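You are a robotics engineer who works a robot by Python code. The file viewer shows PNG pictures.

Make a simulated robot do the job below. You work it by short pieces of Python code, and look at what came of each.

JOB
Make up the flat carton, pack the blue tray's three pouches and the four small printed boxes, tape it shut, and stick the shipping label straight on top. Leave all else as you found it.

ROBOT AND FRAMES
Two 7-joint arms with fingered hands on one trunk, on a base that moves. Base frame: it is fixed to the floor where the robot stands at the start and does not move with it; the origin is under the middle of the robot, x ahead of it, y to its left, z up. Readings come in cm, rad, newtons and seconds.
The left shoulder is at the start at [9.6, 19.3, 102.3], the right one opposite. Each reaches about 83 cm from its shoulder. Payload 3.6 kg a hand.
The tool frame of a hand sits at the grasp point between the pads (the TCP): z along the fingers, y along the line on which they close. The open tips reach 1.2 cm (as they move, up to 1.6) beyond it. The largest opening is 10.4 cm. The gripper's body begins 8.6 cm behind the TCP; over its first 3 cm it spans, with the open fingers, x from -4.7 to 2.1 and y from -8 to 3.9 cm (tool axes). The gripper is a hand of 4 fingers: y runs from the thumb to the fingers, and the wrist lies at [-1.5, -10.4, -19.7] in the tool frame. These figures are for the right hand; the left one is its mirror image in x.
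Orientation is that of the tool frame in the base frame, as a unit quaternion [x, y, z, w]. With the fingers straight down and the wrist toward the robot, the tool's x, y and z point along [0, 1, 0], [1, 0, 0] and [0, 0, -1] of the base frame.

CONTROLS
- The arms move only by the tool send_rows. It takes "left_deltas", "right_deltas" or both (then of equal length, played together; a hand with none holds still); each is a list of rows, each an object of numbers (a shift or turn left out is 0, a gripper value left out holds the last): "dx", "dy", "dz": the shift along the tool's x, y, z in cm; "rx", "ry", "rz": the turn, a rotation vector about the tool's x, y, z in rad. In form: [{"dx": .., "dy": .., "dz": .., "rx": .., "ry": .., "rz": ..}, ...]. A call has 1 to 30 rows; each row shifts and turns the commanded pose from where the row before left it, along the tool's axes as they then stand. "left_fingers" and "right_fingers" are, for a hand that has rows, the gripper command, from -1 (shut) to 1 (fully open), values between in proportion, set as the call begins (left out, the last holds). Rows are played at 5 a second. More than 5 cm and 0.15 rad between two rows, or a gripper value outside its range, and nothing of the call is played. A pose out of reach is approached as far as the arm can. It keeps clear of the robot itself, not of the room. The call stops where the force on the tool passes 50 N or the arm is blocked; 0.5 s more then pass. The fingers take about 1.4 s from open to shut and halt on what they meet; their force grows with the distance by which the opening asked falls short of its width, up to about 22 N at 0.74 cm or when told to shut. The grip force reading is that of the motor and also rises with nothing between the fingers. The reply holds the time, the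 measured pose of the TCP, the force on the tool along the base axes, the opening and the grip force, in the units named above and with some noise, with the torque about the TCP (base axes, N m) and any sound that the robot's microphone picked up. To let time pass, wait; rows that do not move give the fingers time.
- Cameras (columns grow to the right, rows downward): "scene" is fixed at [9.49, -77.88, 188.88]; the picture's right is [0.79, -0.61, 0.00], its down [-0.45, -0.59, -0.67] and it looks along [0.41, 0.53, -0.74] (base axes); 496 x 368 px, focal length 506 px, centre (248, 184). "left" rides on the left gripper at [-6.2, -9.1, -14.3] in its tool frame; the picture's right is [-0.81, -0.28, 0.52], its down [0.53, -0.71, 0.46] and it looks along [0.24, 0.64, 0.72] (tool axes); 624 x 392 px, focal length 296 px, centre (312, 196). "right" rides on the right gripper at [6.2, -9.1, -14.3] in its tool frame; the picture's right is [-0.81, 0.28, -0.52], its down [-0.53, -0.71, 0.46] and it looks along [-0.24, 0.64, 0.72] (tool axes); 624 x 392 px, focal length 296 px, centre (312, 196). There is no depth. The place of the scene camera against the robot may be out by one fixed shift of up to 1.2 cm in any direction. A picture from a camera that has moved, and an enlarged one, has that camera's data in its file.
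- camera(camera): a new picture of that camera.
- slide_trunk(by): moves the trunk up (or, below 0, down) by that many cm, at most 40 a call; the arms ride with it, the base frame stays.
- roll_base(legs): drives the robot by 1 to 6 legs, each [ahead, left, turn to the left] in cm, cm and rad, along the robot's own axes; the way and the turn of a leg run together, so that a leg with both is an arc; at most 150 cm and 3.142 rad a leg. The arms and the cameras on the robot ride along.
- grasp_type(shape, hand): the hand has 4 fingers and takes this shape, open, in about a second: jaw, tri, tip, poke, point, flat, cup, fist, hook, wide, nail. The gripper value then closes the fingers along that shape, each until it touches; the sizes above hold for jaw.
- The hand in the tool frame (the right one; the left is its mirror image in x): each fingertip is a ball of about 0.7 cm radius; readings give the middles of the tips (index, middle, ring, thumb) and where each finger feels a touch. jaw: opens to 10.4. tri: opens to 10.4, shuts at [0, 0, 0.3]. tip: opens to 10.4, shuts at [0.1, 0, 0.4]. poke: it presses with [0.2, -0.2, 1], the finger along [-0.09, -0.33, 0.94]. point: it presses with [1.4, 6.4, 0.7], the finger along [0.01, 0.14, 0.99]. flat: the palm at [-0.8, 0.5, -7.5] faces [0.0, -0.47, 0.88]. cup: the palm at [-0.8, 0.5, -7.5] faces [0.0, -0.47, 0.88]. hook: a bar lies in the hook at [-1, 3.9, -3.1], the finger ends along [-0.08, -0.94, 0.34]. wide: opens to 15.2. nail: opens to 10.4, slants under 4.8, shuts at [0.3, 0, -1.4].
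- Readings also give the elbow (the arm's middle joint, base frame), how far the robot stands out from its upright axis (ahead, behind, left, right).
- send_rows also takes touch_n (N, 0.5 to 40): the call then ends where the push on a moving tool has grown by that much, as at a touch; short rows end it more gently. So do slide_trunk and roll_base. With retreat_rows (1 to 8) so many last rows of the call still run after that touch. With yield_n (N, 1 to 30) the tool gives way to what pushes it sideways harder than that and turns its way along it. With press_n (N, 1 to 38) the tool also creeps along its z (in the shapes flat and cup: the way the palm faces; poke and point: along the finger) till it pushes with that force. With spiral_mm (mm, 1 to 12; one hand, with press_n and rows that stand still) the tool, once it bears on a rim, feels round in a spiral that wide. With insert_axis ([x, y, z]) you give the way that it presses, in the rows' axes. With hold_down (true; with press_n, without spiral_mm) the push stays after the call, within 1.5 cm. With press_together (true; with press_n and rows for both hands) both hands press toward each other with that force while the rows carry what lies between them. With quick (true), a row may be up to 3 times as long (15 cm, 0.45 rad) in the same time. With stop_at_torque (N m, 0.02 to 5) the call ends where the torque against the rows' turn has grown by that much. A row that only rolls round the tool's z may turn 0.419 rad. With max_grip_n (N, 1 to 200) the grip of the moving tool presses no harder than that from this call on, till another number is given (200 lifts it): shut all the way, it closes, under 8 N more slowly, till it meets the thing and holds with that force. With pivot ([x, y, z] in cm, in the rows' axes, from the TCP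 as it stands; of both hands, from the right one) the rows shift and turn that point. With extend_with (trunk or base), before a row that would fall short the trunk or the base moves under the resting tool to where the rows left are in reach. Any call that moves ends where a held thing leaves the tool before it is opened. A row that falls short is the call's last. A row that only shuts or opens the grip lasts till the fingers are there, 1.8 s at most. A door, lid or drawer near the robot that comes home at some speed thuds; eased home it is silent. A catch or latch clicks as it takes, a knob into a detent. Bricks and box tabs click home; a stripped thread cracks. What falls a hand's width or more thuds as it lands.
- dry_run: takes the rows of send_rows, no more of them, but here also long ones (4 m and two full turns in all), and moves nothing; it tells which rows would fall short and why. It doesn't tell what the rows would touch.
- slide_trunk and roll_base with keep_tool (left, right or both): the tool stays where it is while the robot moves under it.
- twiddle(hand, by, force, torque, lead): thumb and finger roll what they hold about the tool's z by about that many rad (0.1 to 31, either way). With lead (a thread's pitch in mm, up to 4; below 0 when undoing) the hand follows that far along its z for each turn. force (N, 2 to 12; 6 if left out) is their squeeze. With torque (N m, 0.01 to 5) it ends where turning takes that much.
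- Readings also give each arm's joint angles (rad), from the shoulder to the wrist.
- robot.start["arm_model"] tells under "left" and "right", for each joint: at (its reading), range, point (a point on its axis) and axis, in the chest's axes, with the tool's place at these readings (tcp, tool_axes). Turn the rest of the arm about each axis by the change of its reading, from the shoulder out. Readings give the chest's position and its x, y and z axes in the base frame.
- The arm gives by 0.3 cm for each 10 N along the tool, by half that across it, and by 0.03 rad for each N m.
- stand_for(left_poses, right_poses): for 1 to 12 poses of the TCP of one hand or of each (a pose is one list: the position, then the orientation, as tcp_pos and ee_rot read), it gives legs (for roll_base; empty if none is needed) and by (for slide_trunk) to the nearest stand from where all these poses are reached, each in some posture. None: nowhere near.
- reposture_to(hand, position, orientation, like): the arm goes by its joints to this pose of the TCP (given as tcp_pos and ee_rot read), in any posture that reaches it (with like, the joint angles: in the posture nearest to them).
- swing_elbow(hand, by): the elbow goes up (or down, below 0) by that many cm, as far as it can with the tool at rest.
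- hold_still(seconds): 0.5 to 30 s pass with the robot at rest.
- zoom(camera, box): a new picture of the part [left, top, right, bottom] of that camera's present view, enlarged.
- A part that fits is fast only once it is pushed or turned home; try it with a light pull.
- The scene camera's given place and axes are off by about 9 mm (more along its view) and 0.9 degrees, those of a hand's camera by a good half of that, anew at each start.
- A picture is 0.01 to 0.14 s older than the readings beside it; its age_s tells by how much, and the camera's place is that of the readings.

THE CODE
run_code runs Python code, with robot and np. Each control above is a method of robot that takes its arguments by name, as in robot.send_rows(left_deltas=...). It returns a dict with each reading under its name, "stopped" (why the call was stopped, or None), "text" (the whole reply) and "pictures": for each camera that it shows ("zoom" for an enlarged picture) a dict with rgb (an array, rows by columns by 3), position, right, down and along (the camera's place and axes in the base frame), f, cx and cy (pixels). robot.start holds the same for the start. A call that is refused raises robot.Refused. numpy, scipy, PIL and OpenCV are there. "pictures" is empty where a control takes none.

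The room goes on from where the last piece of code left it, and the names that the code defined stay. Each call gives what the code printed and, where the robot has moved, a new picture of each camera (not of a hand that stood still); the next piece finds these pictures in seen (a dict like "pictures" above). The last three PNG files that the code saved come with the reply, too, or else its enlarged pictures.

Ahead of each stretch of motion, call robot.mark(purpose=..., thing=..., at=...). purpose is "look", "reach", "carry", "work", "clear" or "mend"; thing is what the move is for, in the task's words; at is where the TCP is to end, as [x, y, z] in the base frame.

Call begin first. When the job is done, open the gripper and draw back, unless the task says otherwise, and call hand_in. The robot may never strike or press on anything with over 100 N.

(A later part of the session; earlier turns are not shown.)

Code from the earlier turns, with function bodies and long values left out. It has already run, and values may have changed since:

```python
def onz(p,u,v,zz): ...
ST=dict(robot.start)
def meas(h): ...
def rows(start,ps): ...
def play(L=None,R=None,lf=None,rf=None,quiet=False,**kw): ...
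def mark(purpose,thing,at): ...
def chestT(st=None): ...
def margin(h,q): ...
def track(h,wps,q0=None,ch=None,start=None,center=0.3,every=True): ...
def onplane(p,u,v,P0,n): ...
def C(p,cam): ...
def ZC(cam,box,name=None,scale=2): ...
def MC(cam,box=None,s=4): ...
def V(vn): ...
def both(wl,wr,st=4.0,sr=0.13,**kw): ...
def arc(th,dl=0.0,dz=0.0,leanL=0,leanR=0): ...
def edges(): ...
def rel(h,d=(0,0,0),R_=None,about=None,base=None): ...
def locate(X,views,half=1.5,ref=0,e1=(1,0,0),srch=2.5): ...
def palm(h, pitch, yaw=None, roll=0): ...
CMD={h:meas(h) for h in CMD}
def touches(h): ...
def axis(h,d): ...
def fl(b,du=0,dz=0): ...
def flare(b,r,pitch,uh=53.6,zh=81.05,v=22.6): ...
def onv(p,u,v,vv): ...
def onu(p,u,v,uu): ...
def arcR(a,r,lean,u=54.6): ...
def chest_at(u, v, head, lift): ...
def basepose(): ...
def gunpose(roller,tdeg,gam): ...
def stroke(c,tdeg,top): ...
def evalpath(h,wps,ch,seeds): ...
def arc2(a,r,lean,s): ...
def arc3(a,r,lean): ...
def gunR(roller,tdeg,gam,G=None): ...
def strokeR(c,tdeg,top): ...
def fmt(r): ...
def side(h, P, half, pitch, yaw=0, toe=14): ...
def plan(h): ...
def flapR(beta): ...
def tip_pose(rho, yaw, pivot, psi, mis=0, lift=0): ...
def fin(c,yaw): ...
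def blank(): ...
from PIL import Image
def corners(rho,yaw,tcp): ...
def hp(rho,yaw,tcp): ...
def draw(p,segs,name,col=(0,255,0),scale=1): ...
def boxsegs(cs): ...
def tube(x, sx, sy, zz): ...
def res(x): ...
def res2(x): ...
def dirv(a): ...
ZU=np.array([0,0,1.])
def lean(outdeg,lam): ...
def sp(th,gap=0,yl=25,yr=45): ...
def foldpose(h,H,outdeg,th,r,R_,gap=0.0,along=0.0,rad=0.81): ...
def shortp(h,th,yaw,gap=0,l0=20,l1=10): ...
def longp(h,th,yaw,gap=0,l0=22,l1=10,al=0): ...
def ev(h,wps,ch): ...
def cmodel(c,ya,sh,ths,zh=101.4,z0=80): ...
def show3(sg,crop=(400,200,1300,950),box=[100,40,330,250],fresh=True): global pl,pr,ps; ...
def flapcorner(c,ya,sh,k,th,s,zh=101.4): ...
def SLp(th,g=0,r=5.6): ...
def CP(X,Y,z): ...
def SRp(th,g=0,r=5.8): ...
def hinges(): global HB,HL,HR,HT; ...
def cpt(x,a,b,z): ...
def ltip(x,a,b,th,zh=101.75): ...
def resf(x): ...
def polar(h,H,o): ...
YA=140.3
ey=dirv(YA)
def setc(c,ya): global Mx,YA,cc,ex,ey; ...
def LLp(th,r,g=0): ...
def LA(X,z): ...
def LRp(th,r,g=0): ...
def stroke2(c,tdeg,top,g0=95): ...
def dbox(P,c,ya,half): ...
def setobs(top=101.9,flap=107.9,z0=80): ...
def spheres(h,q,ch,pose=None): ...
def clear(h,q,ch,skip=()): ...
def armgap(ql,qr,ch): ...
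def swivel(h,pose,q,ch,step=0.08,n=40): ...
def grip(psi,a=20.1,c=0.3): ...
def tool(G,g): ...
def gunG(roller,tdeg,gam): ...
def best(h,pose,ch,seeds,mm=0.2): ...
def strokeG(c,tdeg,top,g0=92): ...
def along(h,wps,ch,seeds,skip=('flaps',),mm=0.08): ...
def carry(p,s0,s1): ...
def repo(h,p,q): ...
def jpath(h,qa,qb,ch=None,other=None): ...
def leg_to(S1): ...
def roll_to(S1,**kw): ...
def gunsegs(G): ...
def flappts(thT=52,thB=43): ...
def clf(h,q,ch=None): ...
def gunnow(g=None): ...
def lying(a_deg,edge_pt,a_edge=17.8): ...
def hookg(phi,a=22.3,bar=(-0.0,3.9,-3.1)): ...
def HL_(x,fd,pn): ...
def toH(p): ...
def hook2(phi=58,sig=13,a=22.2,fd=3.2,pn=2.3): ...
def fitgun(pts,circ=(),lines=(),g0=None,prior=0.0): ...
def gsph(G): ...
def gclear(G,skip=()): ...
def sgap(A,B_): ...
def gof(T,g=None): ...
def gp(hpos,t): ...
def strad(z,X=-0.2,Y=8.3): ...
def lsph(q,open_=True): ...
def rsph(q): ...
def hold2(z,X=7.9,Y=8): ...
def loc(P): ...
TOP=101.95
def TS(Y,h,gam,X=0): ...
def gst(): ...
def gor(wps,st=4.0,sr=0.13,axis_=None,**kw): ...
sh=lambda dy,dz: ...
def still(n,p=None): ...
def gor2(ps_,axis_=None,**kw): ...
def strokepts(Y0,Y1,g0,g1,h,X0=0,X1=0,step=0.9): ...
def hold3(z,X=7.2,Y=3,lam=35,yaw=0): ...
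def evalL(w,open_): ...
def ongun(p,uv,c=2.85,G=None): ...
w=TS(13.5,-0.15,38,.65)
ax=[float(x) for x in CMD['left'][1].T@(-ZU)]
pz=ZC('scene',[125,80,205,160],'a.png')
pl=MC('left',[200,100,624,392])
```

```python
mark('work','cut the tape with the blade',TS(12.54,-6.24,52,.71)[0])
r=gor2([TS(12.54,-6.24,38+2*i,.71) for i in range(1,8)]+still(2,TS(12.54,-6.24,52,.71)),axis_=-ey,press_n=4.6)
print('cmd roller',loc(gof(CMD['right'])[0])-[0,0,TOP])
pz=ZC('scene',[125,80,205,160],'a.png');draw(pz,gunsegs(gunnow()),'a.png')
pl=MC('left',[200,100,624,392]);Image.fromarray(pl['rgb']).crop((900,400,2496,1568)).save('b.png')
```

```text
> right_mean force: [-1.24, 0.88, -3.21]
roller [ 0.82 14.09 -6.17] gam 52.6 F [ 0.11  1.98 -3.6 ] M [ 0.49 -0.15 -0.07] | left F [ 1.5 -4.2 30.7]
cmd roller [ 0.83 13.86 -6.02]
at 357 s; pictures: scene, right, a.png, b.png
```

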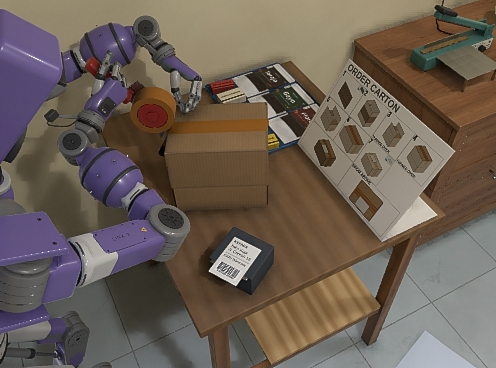

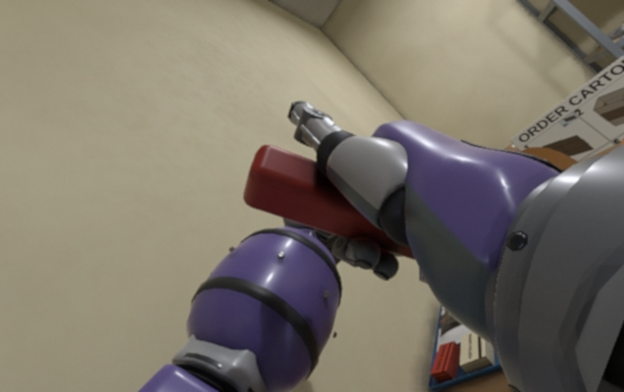

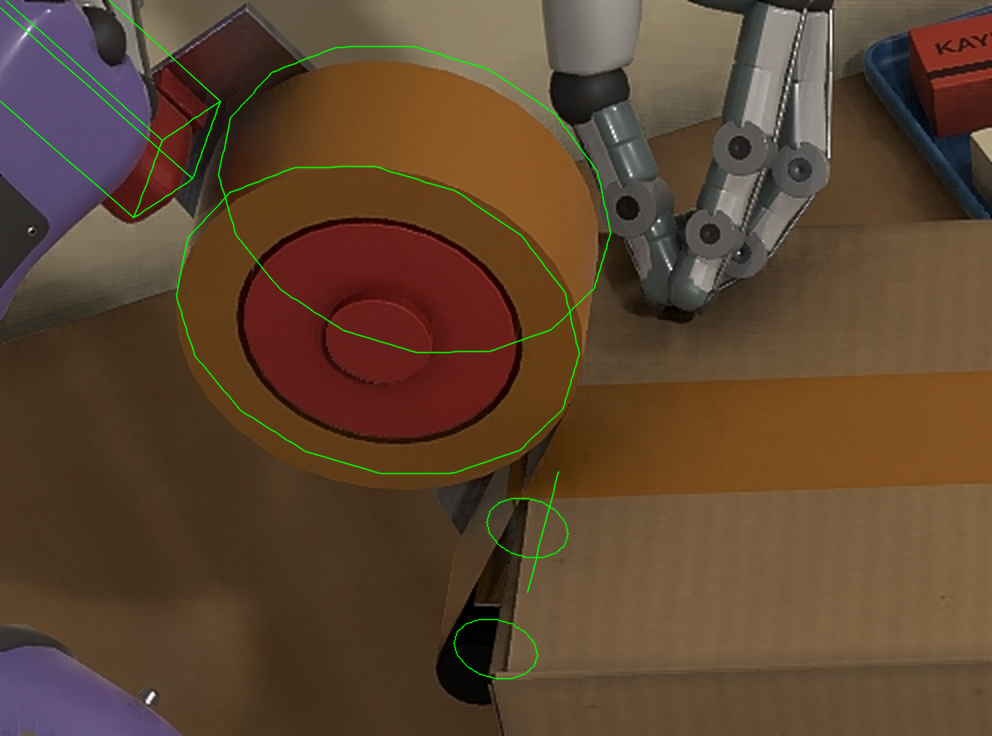

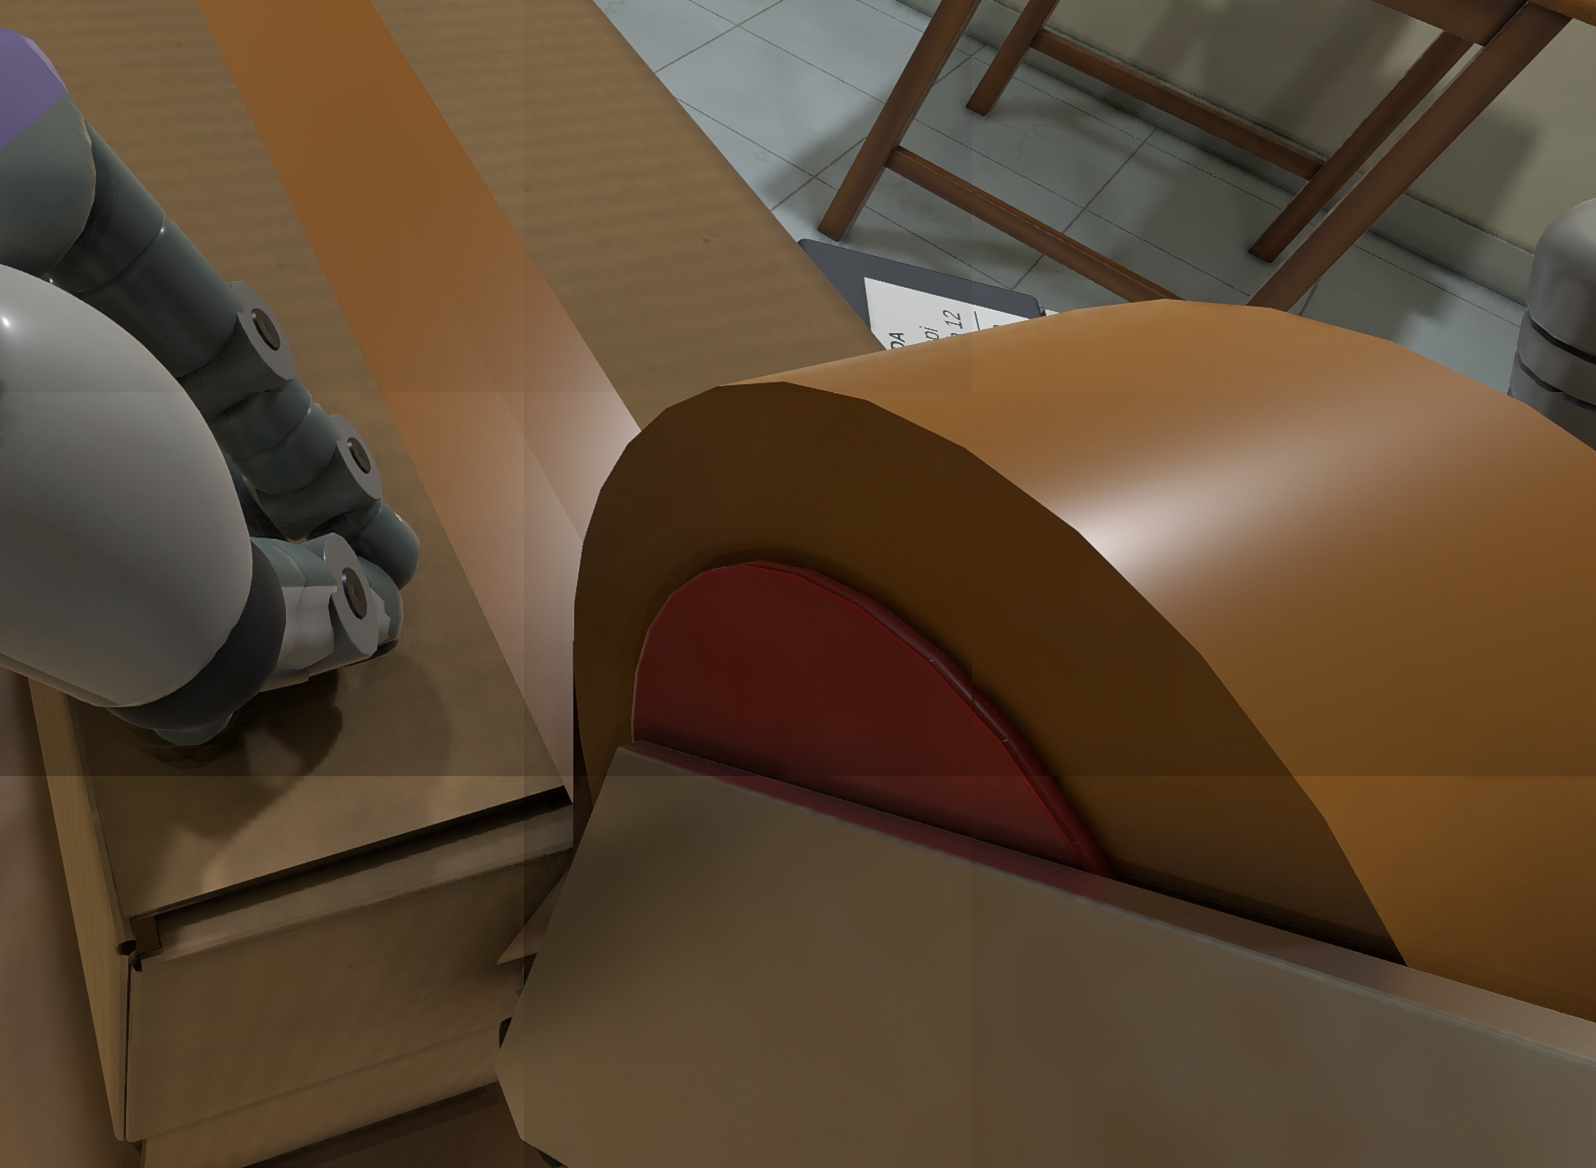

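```python
def TSr(Yc,hc,gam,X=0.8):
    g=np.radians(gam);return TS(Yc-(10.5*np.cos(g)-5.95*np.sin(g)),hc-(10.5*np.sin(g)+5.95*np.cos(g)),gam,X)
Gc=gof(CMD['right']);rc=loc(Gc[0]+Gc[1]@np.array([10.5,5.95,0]))-[0,0,TOP];print(rc)
P=[TSr(rc[1]+0.15*i,rc[2]+0.05*i,52+3*i) for i in range(1,8)]
ql=np.array(ST['left_joint angles']);Ls=lsph(ql,False);q=track('right',[P[-1]],every=False);print(sgap(Ls,rsph(q)),margin('right',q))
r=gor2(P,touch_n=4)
pz=ZC('scene',[115,80,195,160],'a.png')
pl=MC('left',[200,100,624,392]);Image.fromarray(pl['rgb']).crop((900,400,2496,1568)).save('b.png')
```

```text
[ 0.83 15.63  5.91]
2.2 0.1597738316153856
roller [ 0.75 19.19 -5.68] gam 72.8 F [ 0.34 -0.23 -4.2 ] M [ 0.25 -0.23 -0.04] | left F [ 1.5 -3.5 32.5]
at 360 s; pictures: scene, right, a.png, b.png
```

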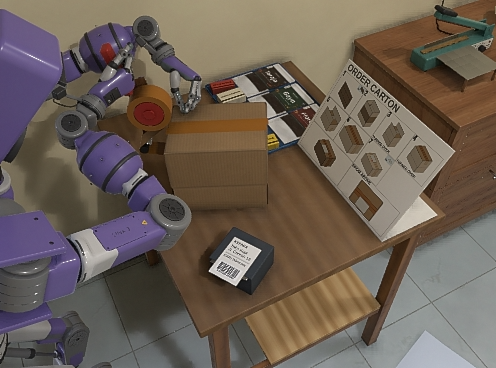

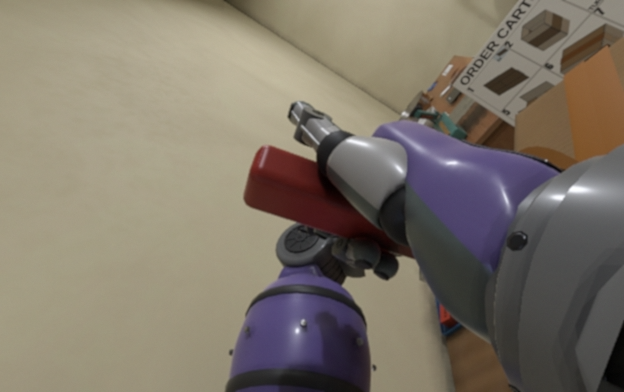

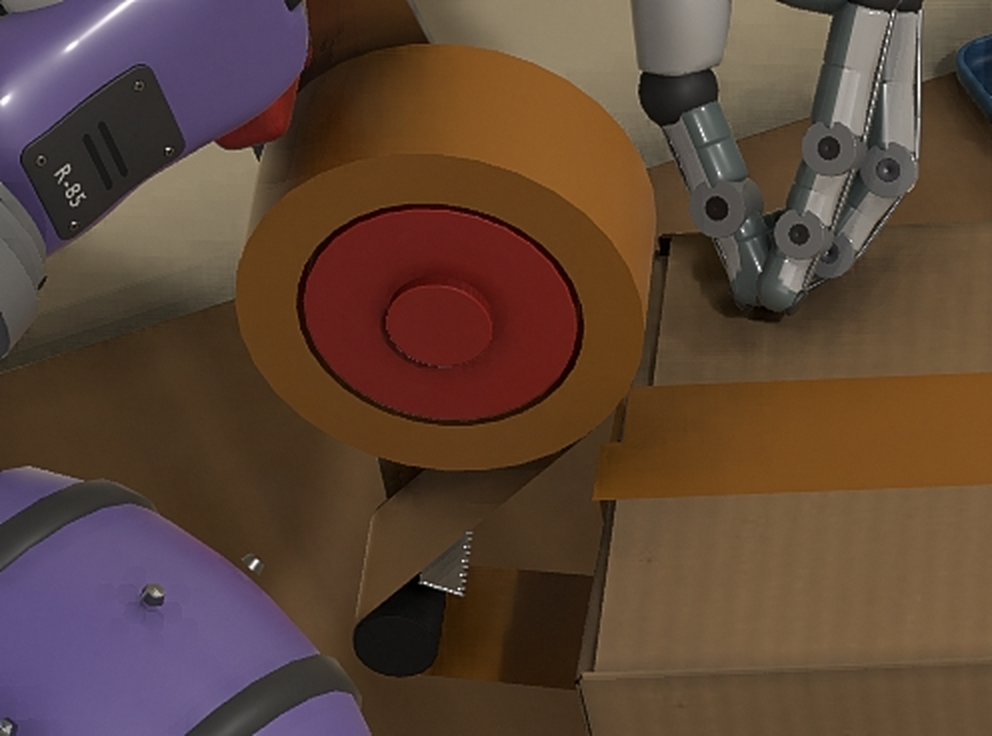

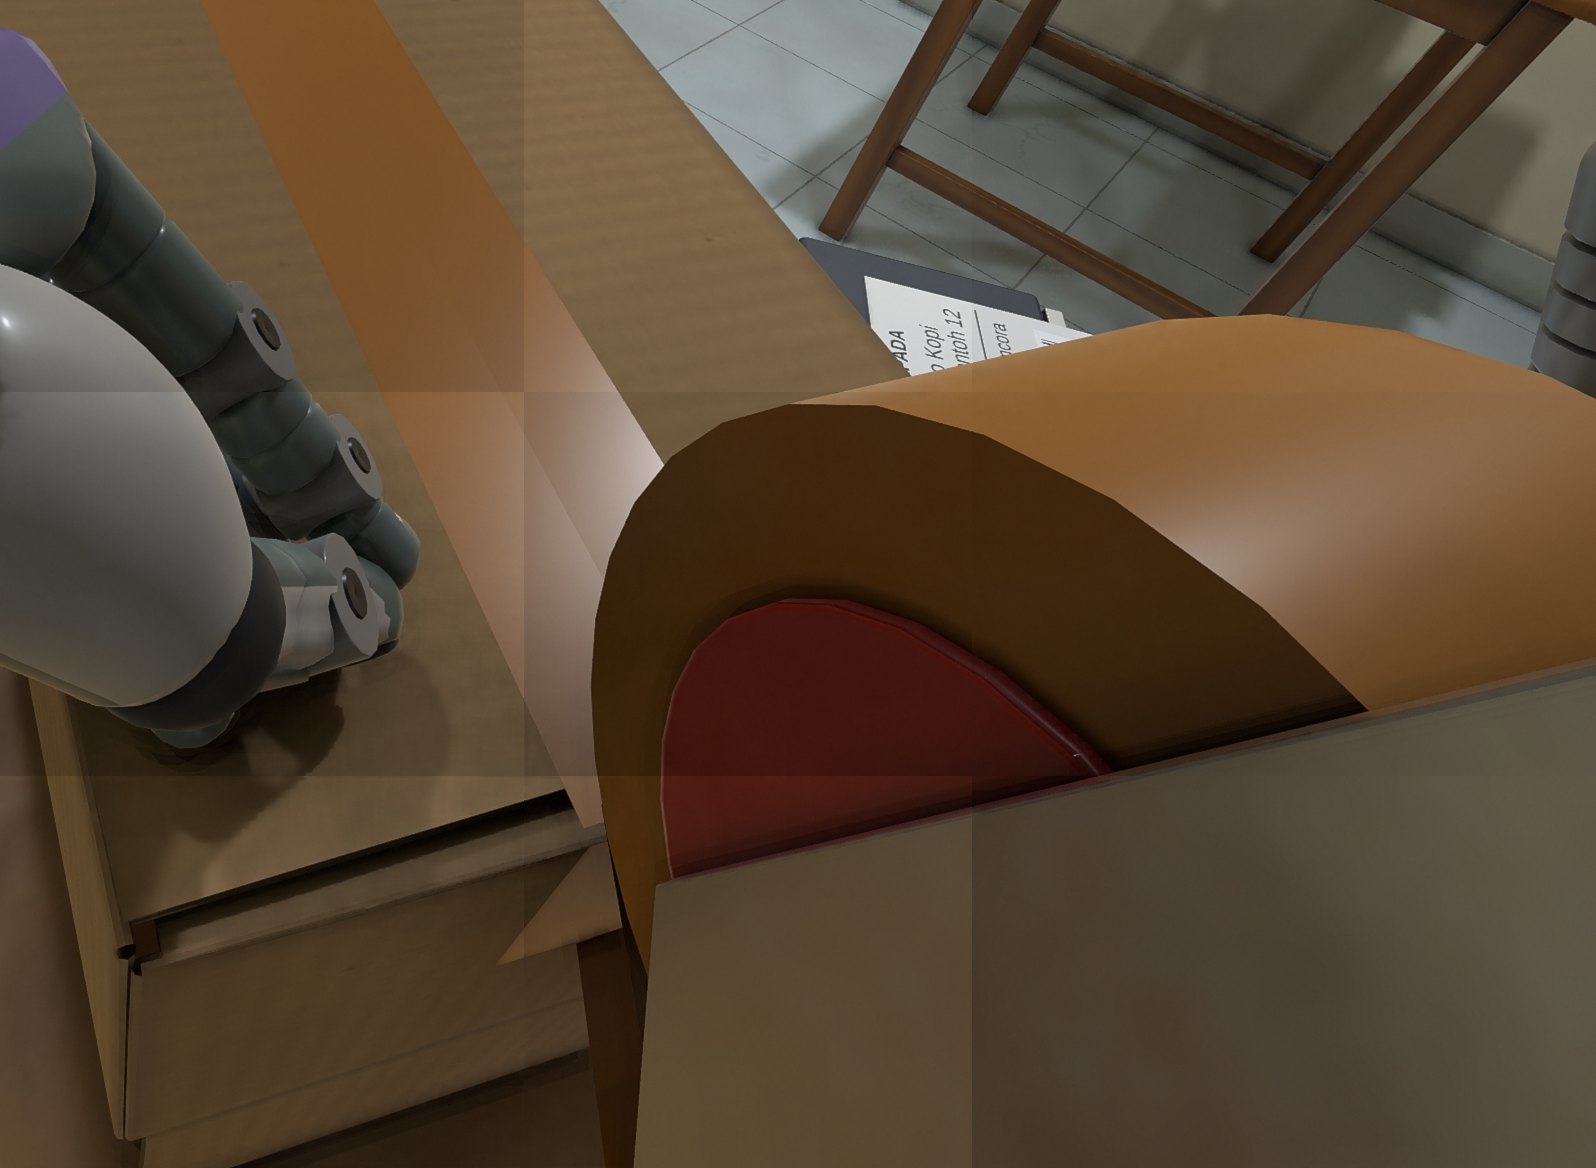

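```python
ps=MC('scene',[140,80,300,220])
Image.fromarray(ps['rgb']).crop((600,380,1120,880)).resize((1300,1250),Image.LANCZOS).save('a.png')
oo=np.array([900,400])
for uv in [(128,955),(590,843),(127,1138)]: print('L',uv,loc(onz(pl,*(np.array(uv)+oo),101.7)))
for uv in [(580,680),(660,248),(985,663),(985,374),(985,485),(620,497)]:print('S',uv,loc(onz(pz,*uv,101.85)))
for h in(-6,-7):
  for uv in [(430,675),(578,688),(472,568),(592,575)]:print('span',h,uv,loc(onz(pz,*uv,TOP+h)))
for Y in(12.6,12.9): print('tail corner',loc(onplane(pl,498+900,963+400,CP(0,Y,0),dirv(YA+3))))
print(gunnow()[0])
```

```text
L (128, 955) [  9.39  13.33 101.7 ]
L (590, 843) [  2.52  13.16 101.7 ]
L (127, 1138) [  9.67  15.41 101.7 ]
S (580, 680) [ -9.09  12.2  101.85]
S (660, 248) [  8.86  13.09 101.85]
S (985, 663) [ -7.75   1.53 101.85]
S (985, 374) [  3.9    2.95 101.85]
S (985, 485) [ -0.75   2.38 101.85]
S (620, 497) [ -1.88  12.39 101.85]
span -6 (430, 675) [-3.25 18.32 95.95]
span -6 (578, 688) [-3.5  14.02 95.95]
span -6 (472, 568) [ 1.22 17.99 95.95]
span -6 (592, 575) [ 1.15 14.46 95.95]
span -7 (430, 675) [-2.25 18.68 94.95]
span -7 (578, 688) [-2.5  14.33 94.95]
span -7 (472, 568) [ 2.27 18.35 94.95]
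span -7 (592, 575) [ 2.2  14.77 94.95]
tail corner [ 2.09 12.71 94.61]
tail corner [ 2.53 13.03 95.91]
[45.23 25.79 96.27]
at 360 s; pictures: a.png
```

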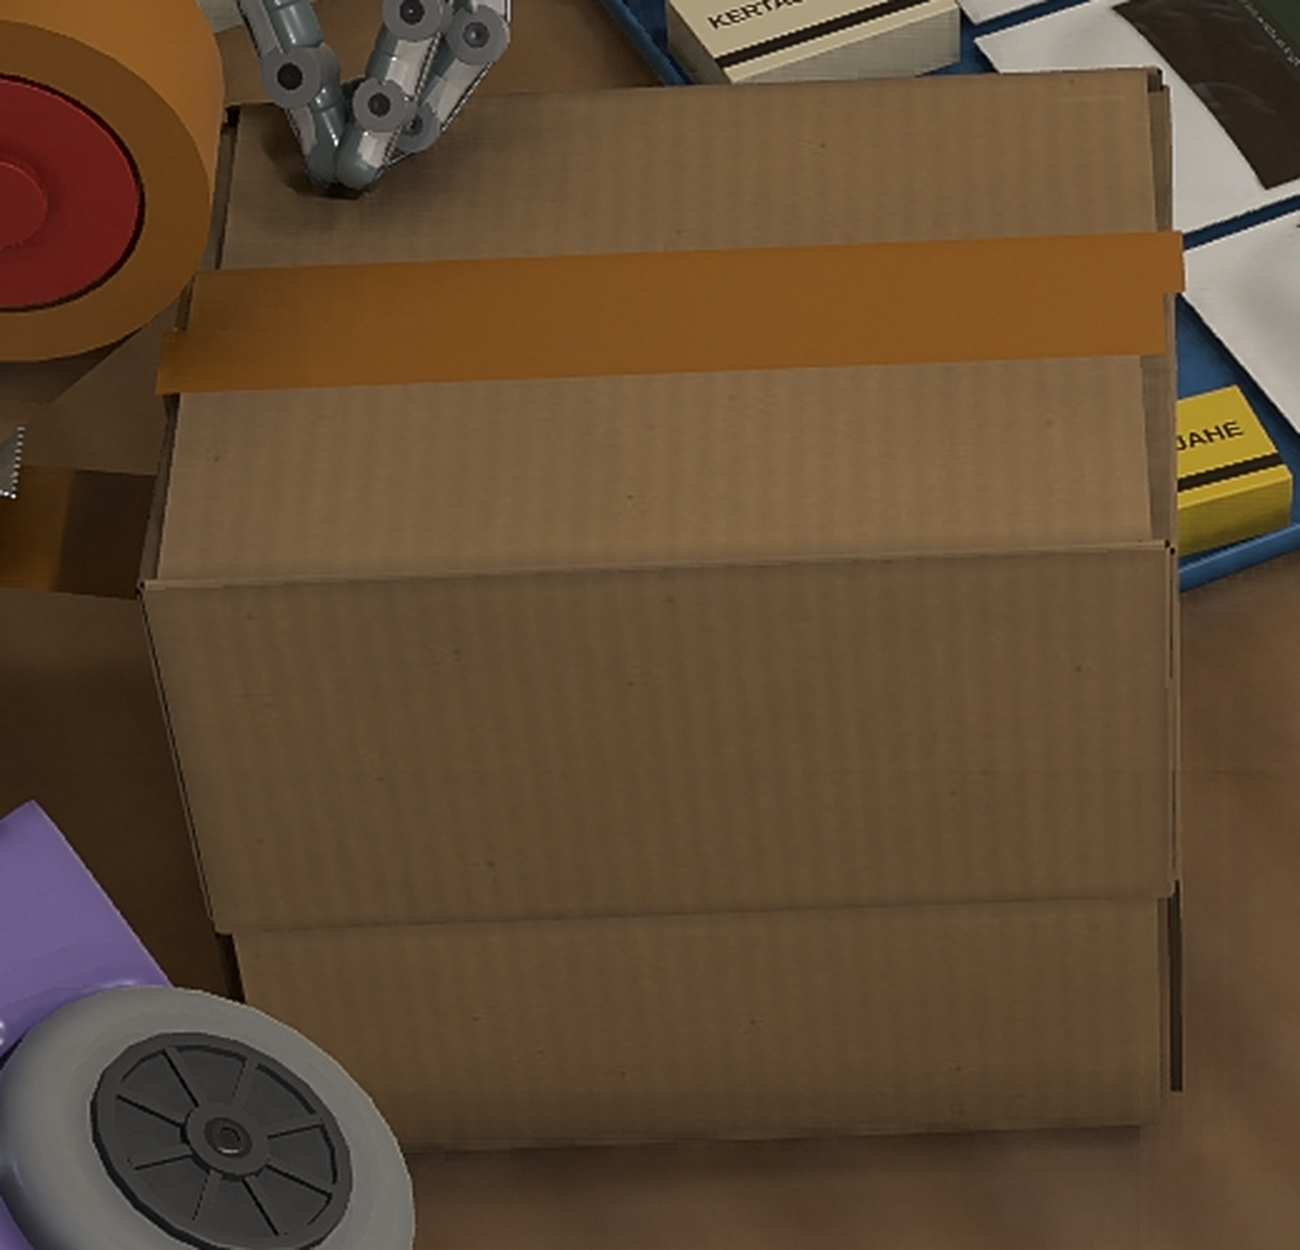

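```python
def A2(x,y): return (600+x/2.5,380+y/2.5)
K=[onz(ps,*A2(*uv),101.85) for uv in [(142,588),(1172,545),(1160,73),(230,108)]]
print([loc(k) for k in K])
c_=np.mean(K,0);yl=(K[0]-K[1])+(K[3]-K[2]);xl=(K[3]-K[0])+(K[2]-K[1])
print(c_,np.degrees(np.arctan2(yl[1],yl[0])),np.degrees(np.arctan2(xl[1],xl[0]))+90,np.linalg.norm(yl)/2,np.linalg.norm(xl)/2)
print('bottom',[loc(onz(ps,*A2(*uv),80)) for uv in[(420,1150),(1145,1124)]])
print('tray corner',loc([76,20,82]))
```

```text
[array([ -9.05,  12.19, 101.85]), array([ -5.92, -12.88, 101.85]), array([ 12.42, -11.77, 101.85]), array([  9.34,  13.13, 101.85])]
[ 61.83  16.47 101.85] 154.92473235500162 151.0478580911241 25.170870800548528 18.39110352422121
bottom [array([-8.61,  7.3 , 80.  ]), array([ -6.38, -12.68,  80.  ])]
tray corner [12.23 -9.95 82.  ]
at 360 s; pictures: none, as the robot has not moved
```

```python
for uv in [(200,0),(583,825),(377,0),(663,463),(597,0),(912,375),(133,918),(565,790),(140,962),(590,838)]: print('L',uv,loc(onz(pl,*(np.array(uv)+oo),101.9)))
ps=MC('scene');Image.fromarray(ps['rgb']).crop((760,200,1400,760)).resize((1280,1120),Image.LANCZOS).save('a.png')
p0=robot.start['pictures']['scene'];Image.fromarray(p0['rgb']).resize((1984,1472),Image.LANCZOS).crop((760,200,1400,760)).resize((1280,1120),Image.LANCZOS).save('b.png')
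```

```text
L (200, 0) [  4.37 -10.88 101.9 ]
L (583, 825) [  2.61  12.94 101.9 ]
L (377, 0) [ -0.73 -10.86 101.9 ]
L (663, 463) [ -1.76   6.52 101.9 ]
L (597, 0) [ -7.69 -10.85 101.9 ]
L (912, 375) [ -8.61   4.97 101.9 ]
L (133, 918) [  9.28  12.93 101.9 ]
L (565, 790) [  2.68  12.38 101.9 ]
L (140, 962) [  9.26  13.51 101.9 ]
L (590, 838) [  2.58  13.15 101.9 ]
at 360 s; pictures: a.png, b.png
```

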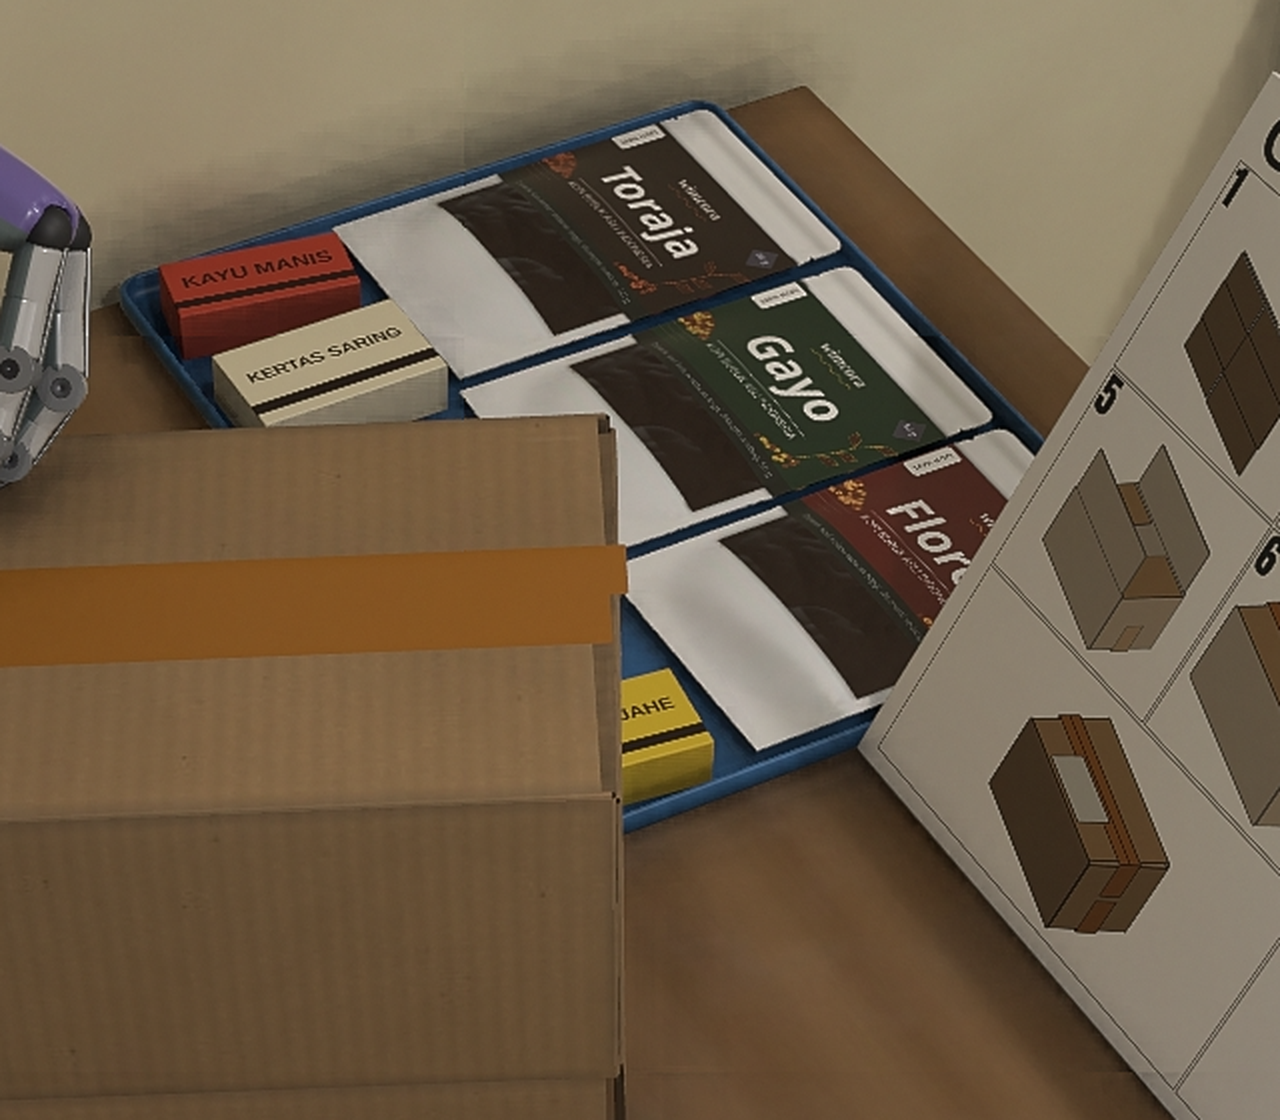

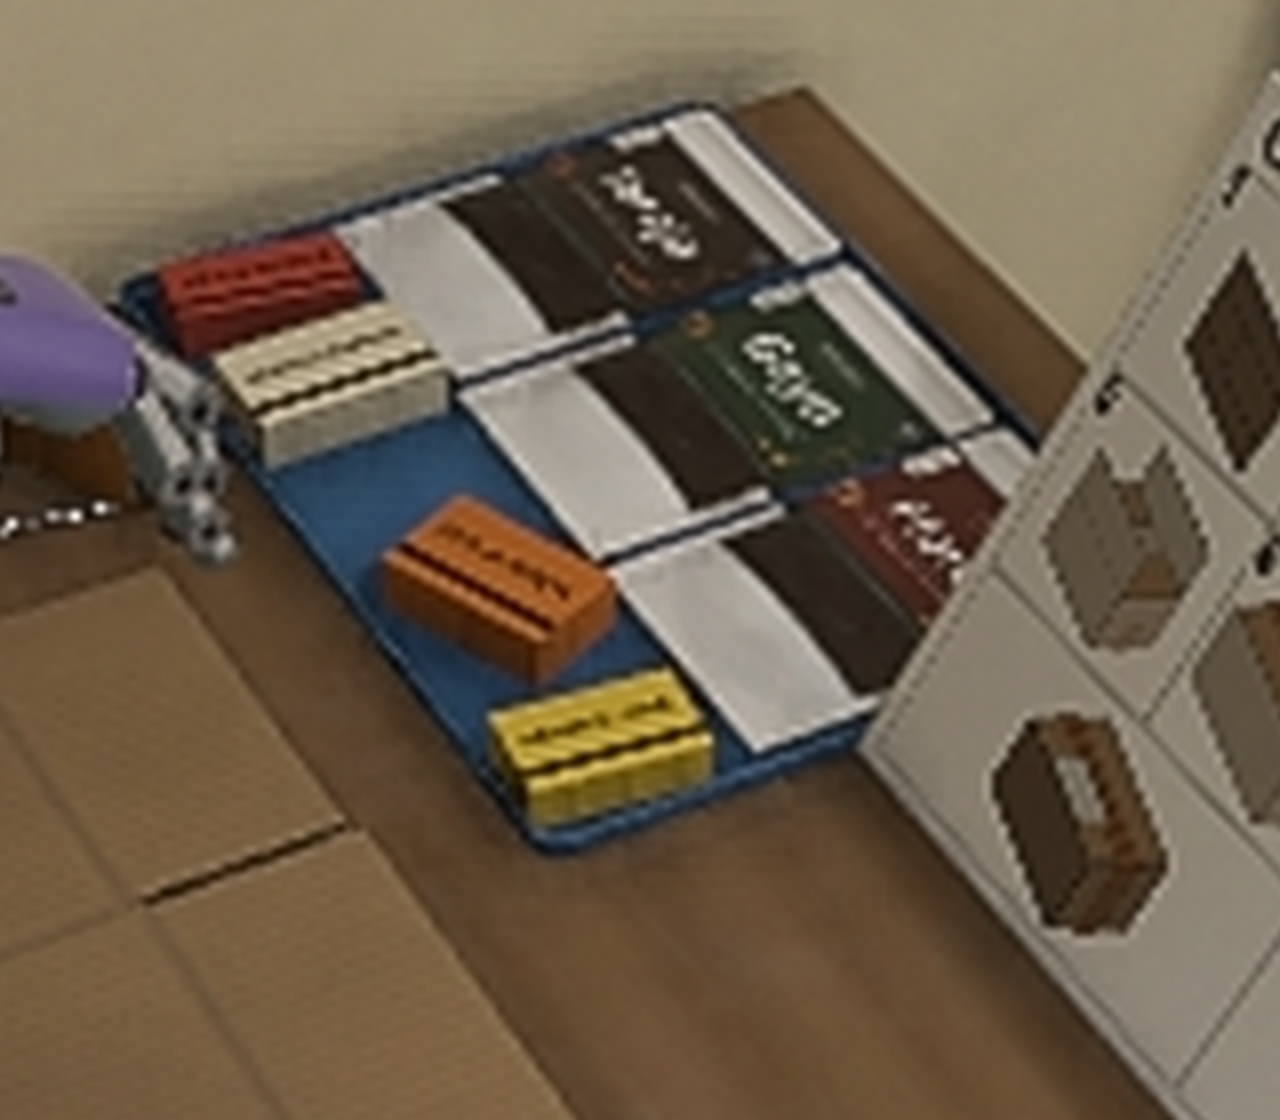

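```python
nw=CP(0.1,12.95,0);YAn=151.5;setc((nw-12.95*dirv(YAn))[:2],YAn);setobs(101.9,None)
print('cmd',loc(gof(CMD['right'])[0])-[0,0,TOP])
W=[TS(17.8,-8.0,60,0.3),TS(16,-9.6,48,0.0),TS(14.9,-10,40,0.0),TS(14.3,-10,40,0.0)]
q=np.array(ST['right_joint angles']);a=CMD['right']
for w in W:
    q=track('right',[w],q0=q,start=a,every=False);a=w;print(round(margin('right',q),2),sgap(Ls,rsph(q)),clear('right',q,chestT()),gclear(gof(w)))
print(robot.dry_run(right_deltas=rows(CMD['right'],W))['text'].split('\n')[0]);blank()
```

```text
cmd [ 1.1  19.24 -5.52]
0.26 3.6 (10.6, 'table', 4) (0.8, 'carton')
0.27 2.9 (11.9, 'table', 4) (0.6, 'carton')
0.28 3.0 (13.2, 'table', 4) (0.5, 'carton')
0.28 3.1 (13.4, 'table', 4) (-0.1, 'carton')
every row is in reach
at 360 s; pictures: scene, x.png
```

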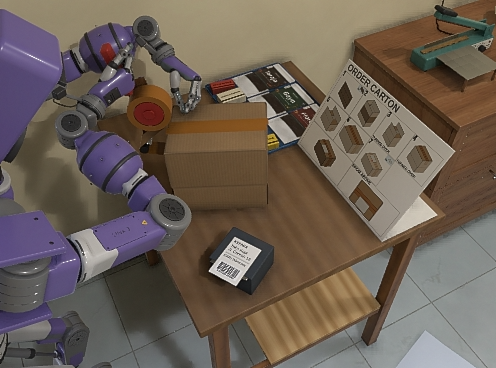

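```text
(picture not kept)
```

```python
mark('work','cut the tape with the blade',W[-1][0])
r=gor(W[:3],st=1.6,sr=0.06,touch_n=3)
pz=ZC('scene',[115,90,195,170],'a.png');draw(pz,gunsegs(gunnow()),'a.png')
pl=MC('left',[200,100,624,392]);Image.fromarray(pl['rgb']).crop((900,400,2496,1568)).save('b.png')
```

```text
> stops so far: 1
roller [ -0.11  14.82 -10.18] gam 40.0 F [ 0.26 -0.17 -4.4 ] M [ 0.49 -0.2   0.03] | left F [ 1.5 -3.2 30.9]
at 366 s; pictures: scene, right, a.png, b.png
```

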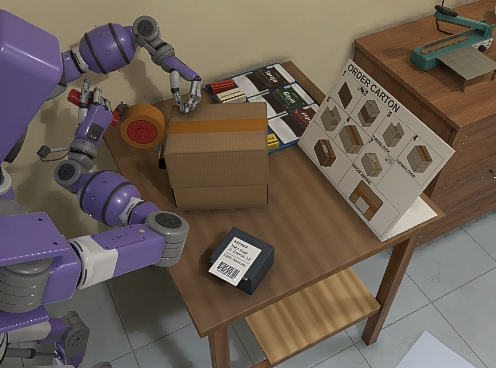

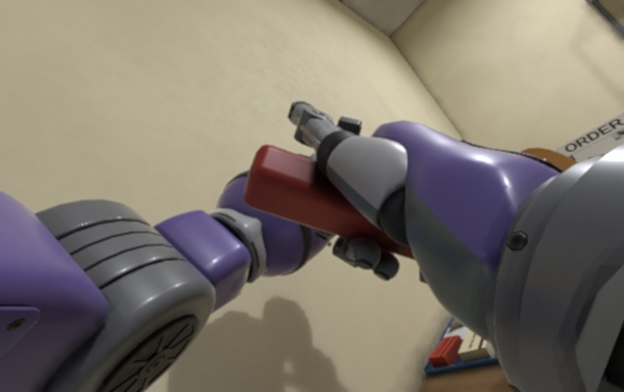

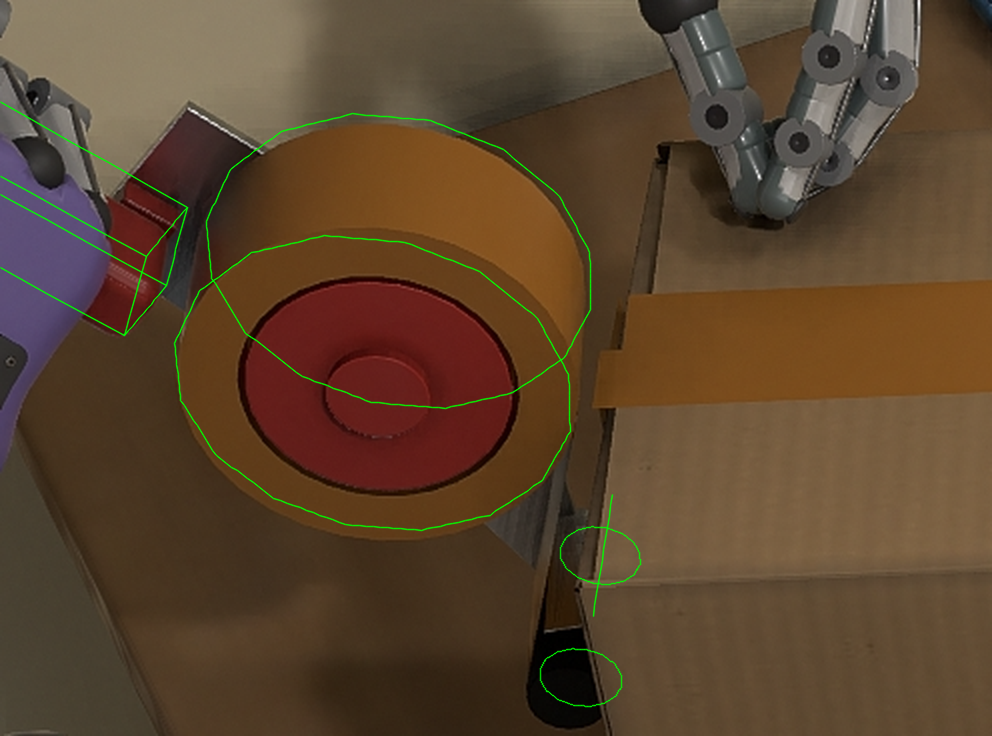

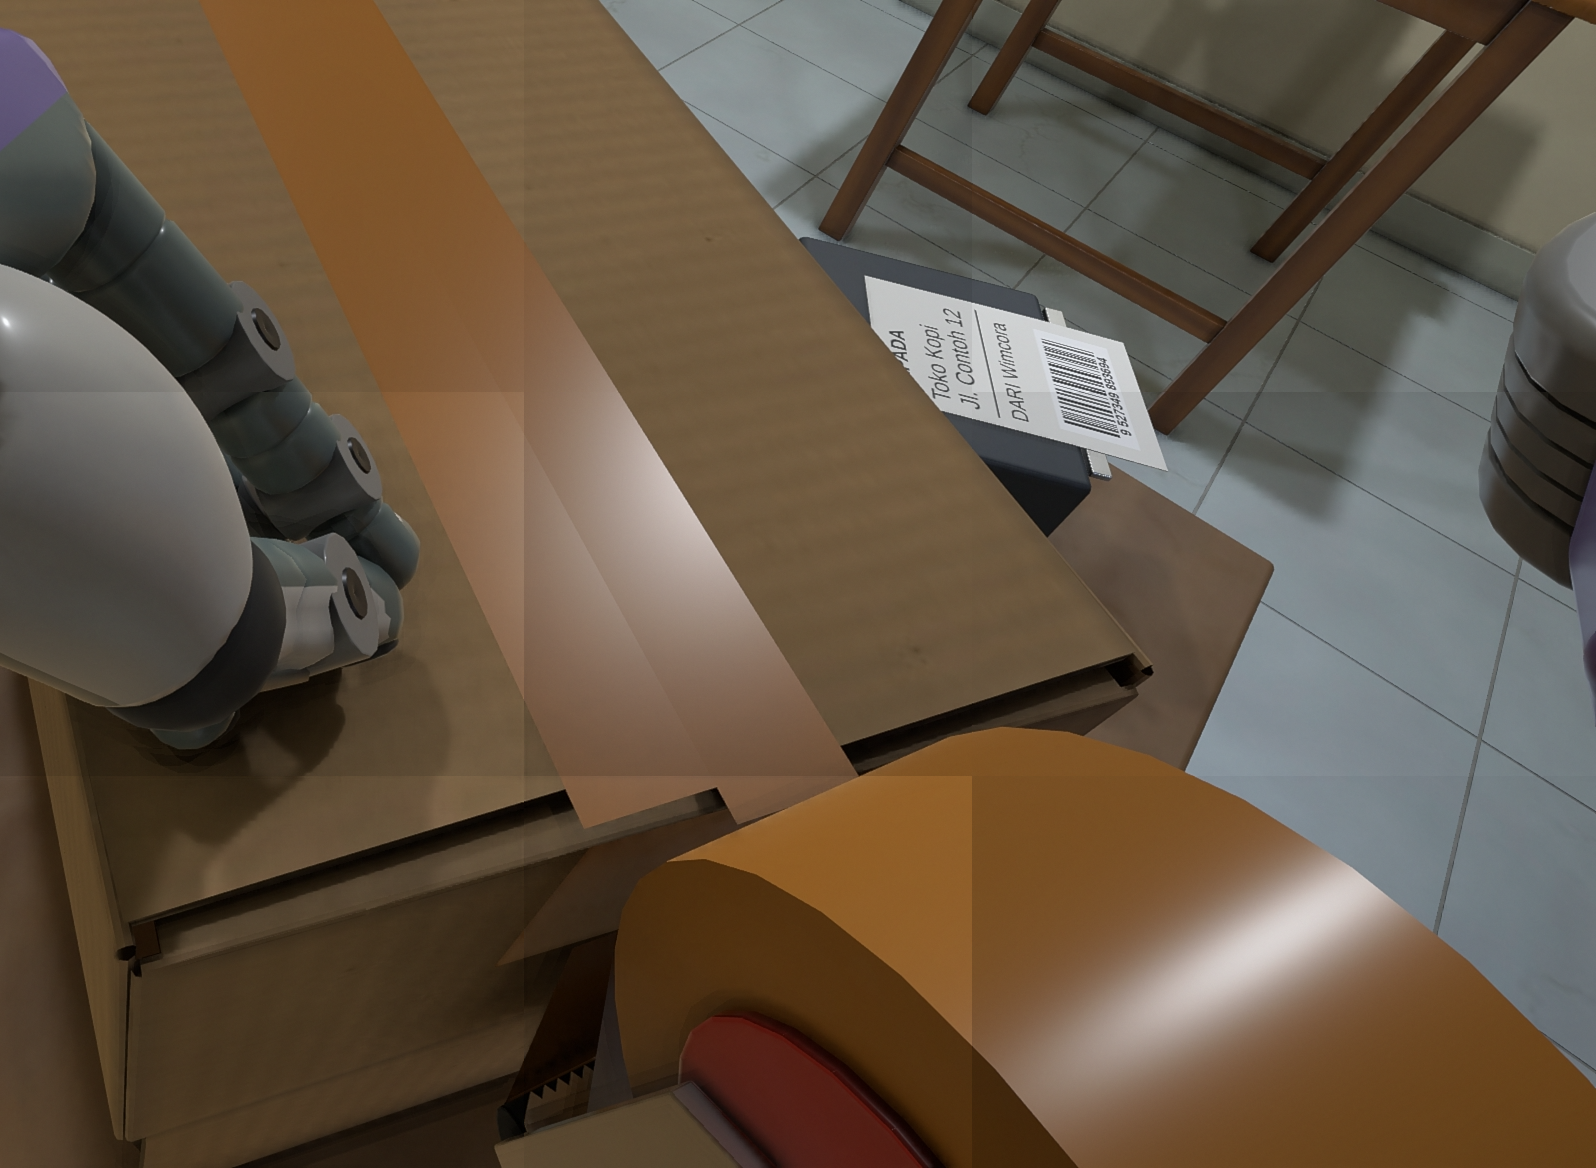

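```python
r=gor([TS(14.3,-9.2,43,-0.1),TS(13.9,-8.6,45,-0.1),TS(13.3,-8.4,46,-0.1)],st=0.5,sr=0.02,touch_n=2.5)
pz=ZC('scene',[125,105,185,165],'a.png');draw(pz,gunsegs(gunnow()),'a.png')
pl=MC('left',[200,100,624,392]);Image.fromarray(pl['rgb']).crop((1200,1100,1900,1568)).resize((1400,936)).save('b.png')
```

```text
t 367.9 stopped: stopped in row 9 (right hand): the force on the tool changed by as much as was asked; the commanded pose now lies on the row's line, as far along as the tool got
  right p [ 37.06  34.08 111.64] err [-1.31  0.62 -1.12] 1.8deg F [-0.49  0.52 -3.9 ] M [ 0.44  0.44 -0.08] gap 1.0 grip 22.3 
      q [ 1.57  0.04 -1.62  1.95 -0.85 -1.25  2.65] elbow [ 36.99  -9.77 101.63]
  > left_still pressing with: 33
  > left_touch: [-, -, [3.0, -0.62, -0.36], -]
  > right_touch: [[0.72, 0.11, -3.34], [-0.97, -0.46, -3.54], [-2.56, -0.25, -3.93], [3.16, 0.91, -6.3]]
  > right joints allow a turn about the tool's z of: [1.92, -4.712]
  > stops so far: 1
  > stopped in row 9 (right hand): the force on the tool changed by as much as was asked; the commanded pose now lies on the row's line, as far along as the tool got
  > stops so far: 1
  > stopped in row 9 (right hand): the force on the tool changed by as much as was asked; the commanded pose now lies on the row's line, as far along as the tool got
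roller [-0.13 14.15 -9.03] gam 44.2 F [ 0.23  0.68 -3.9 ] M [ 0.6  -0.18 -0.08] | left F [ 1.5 -4.4 32.6]
at 368 s; pictures: scene, right, a.png, b.png
```

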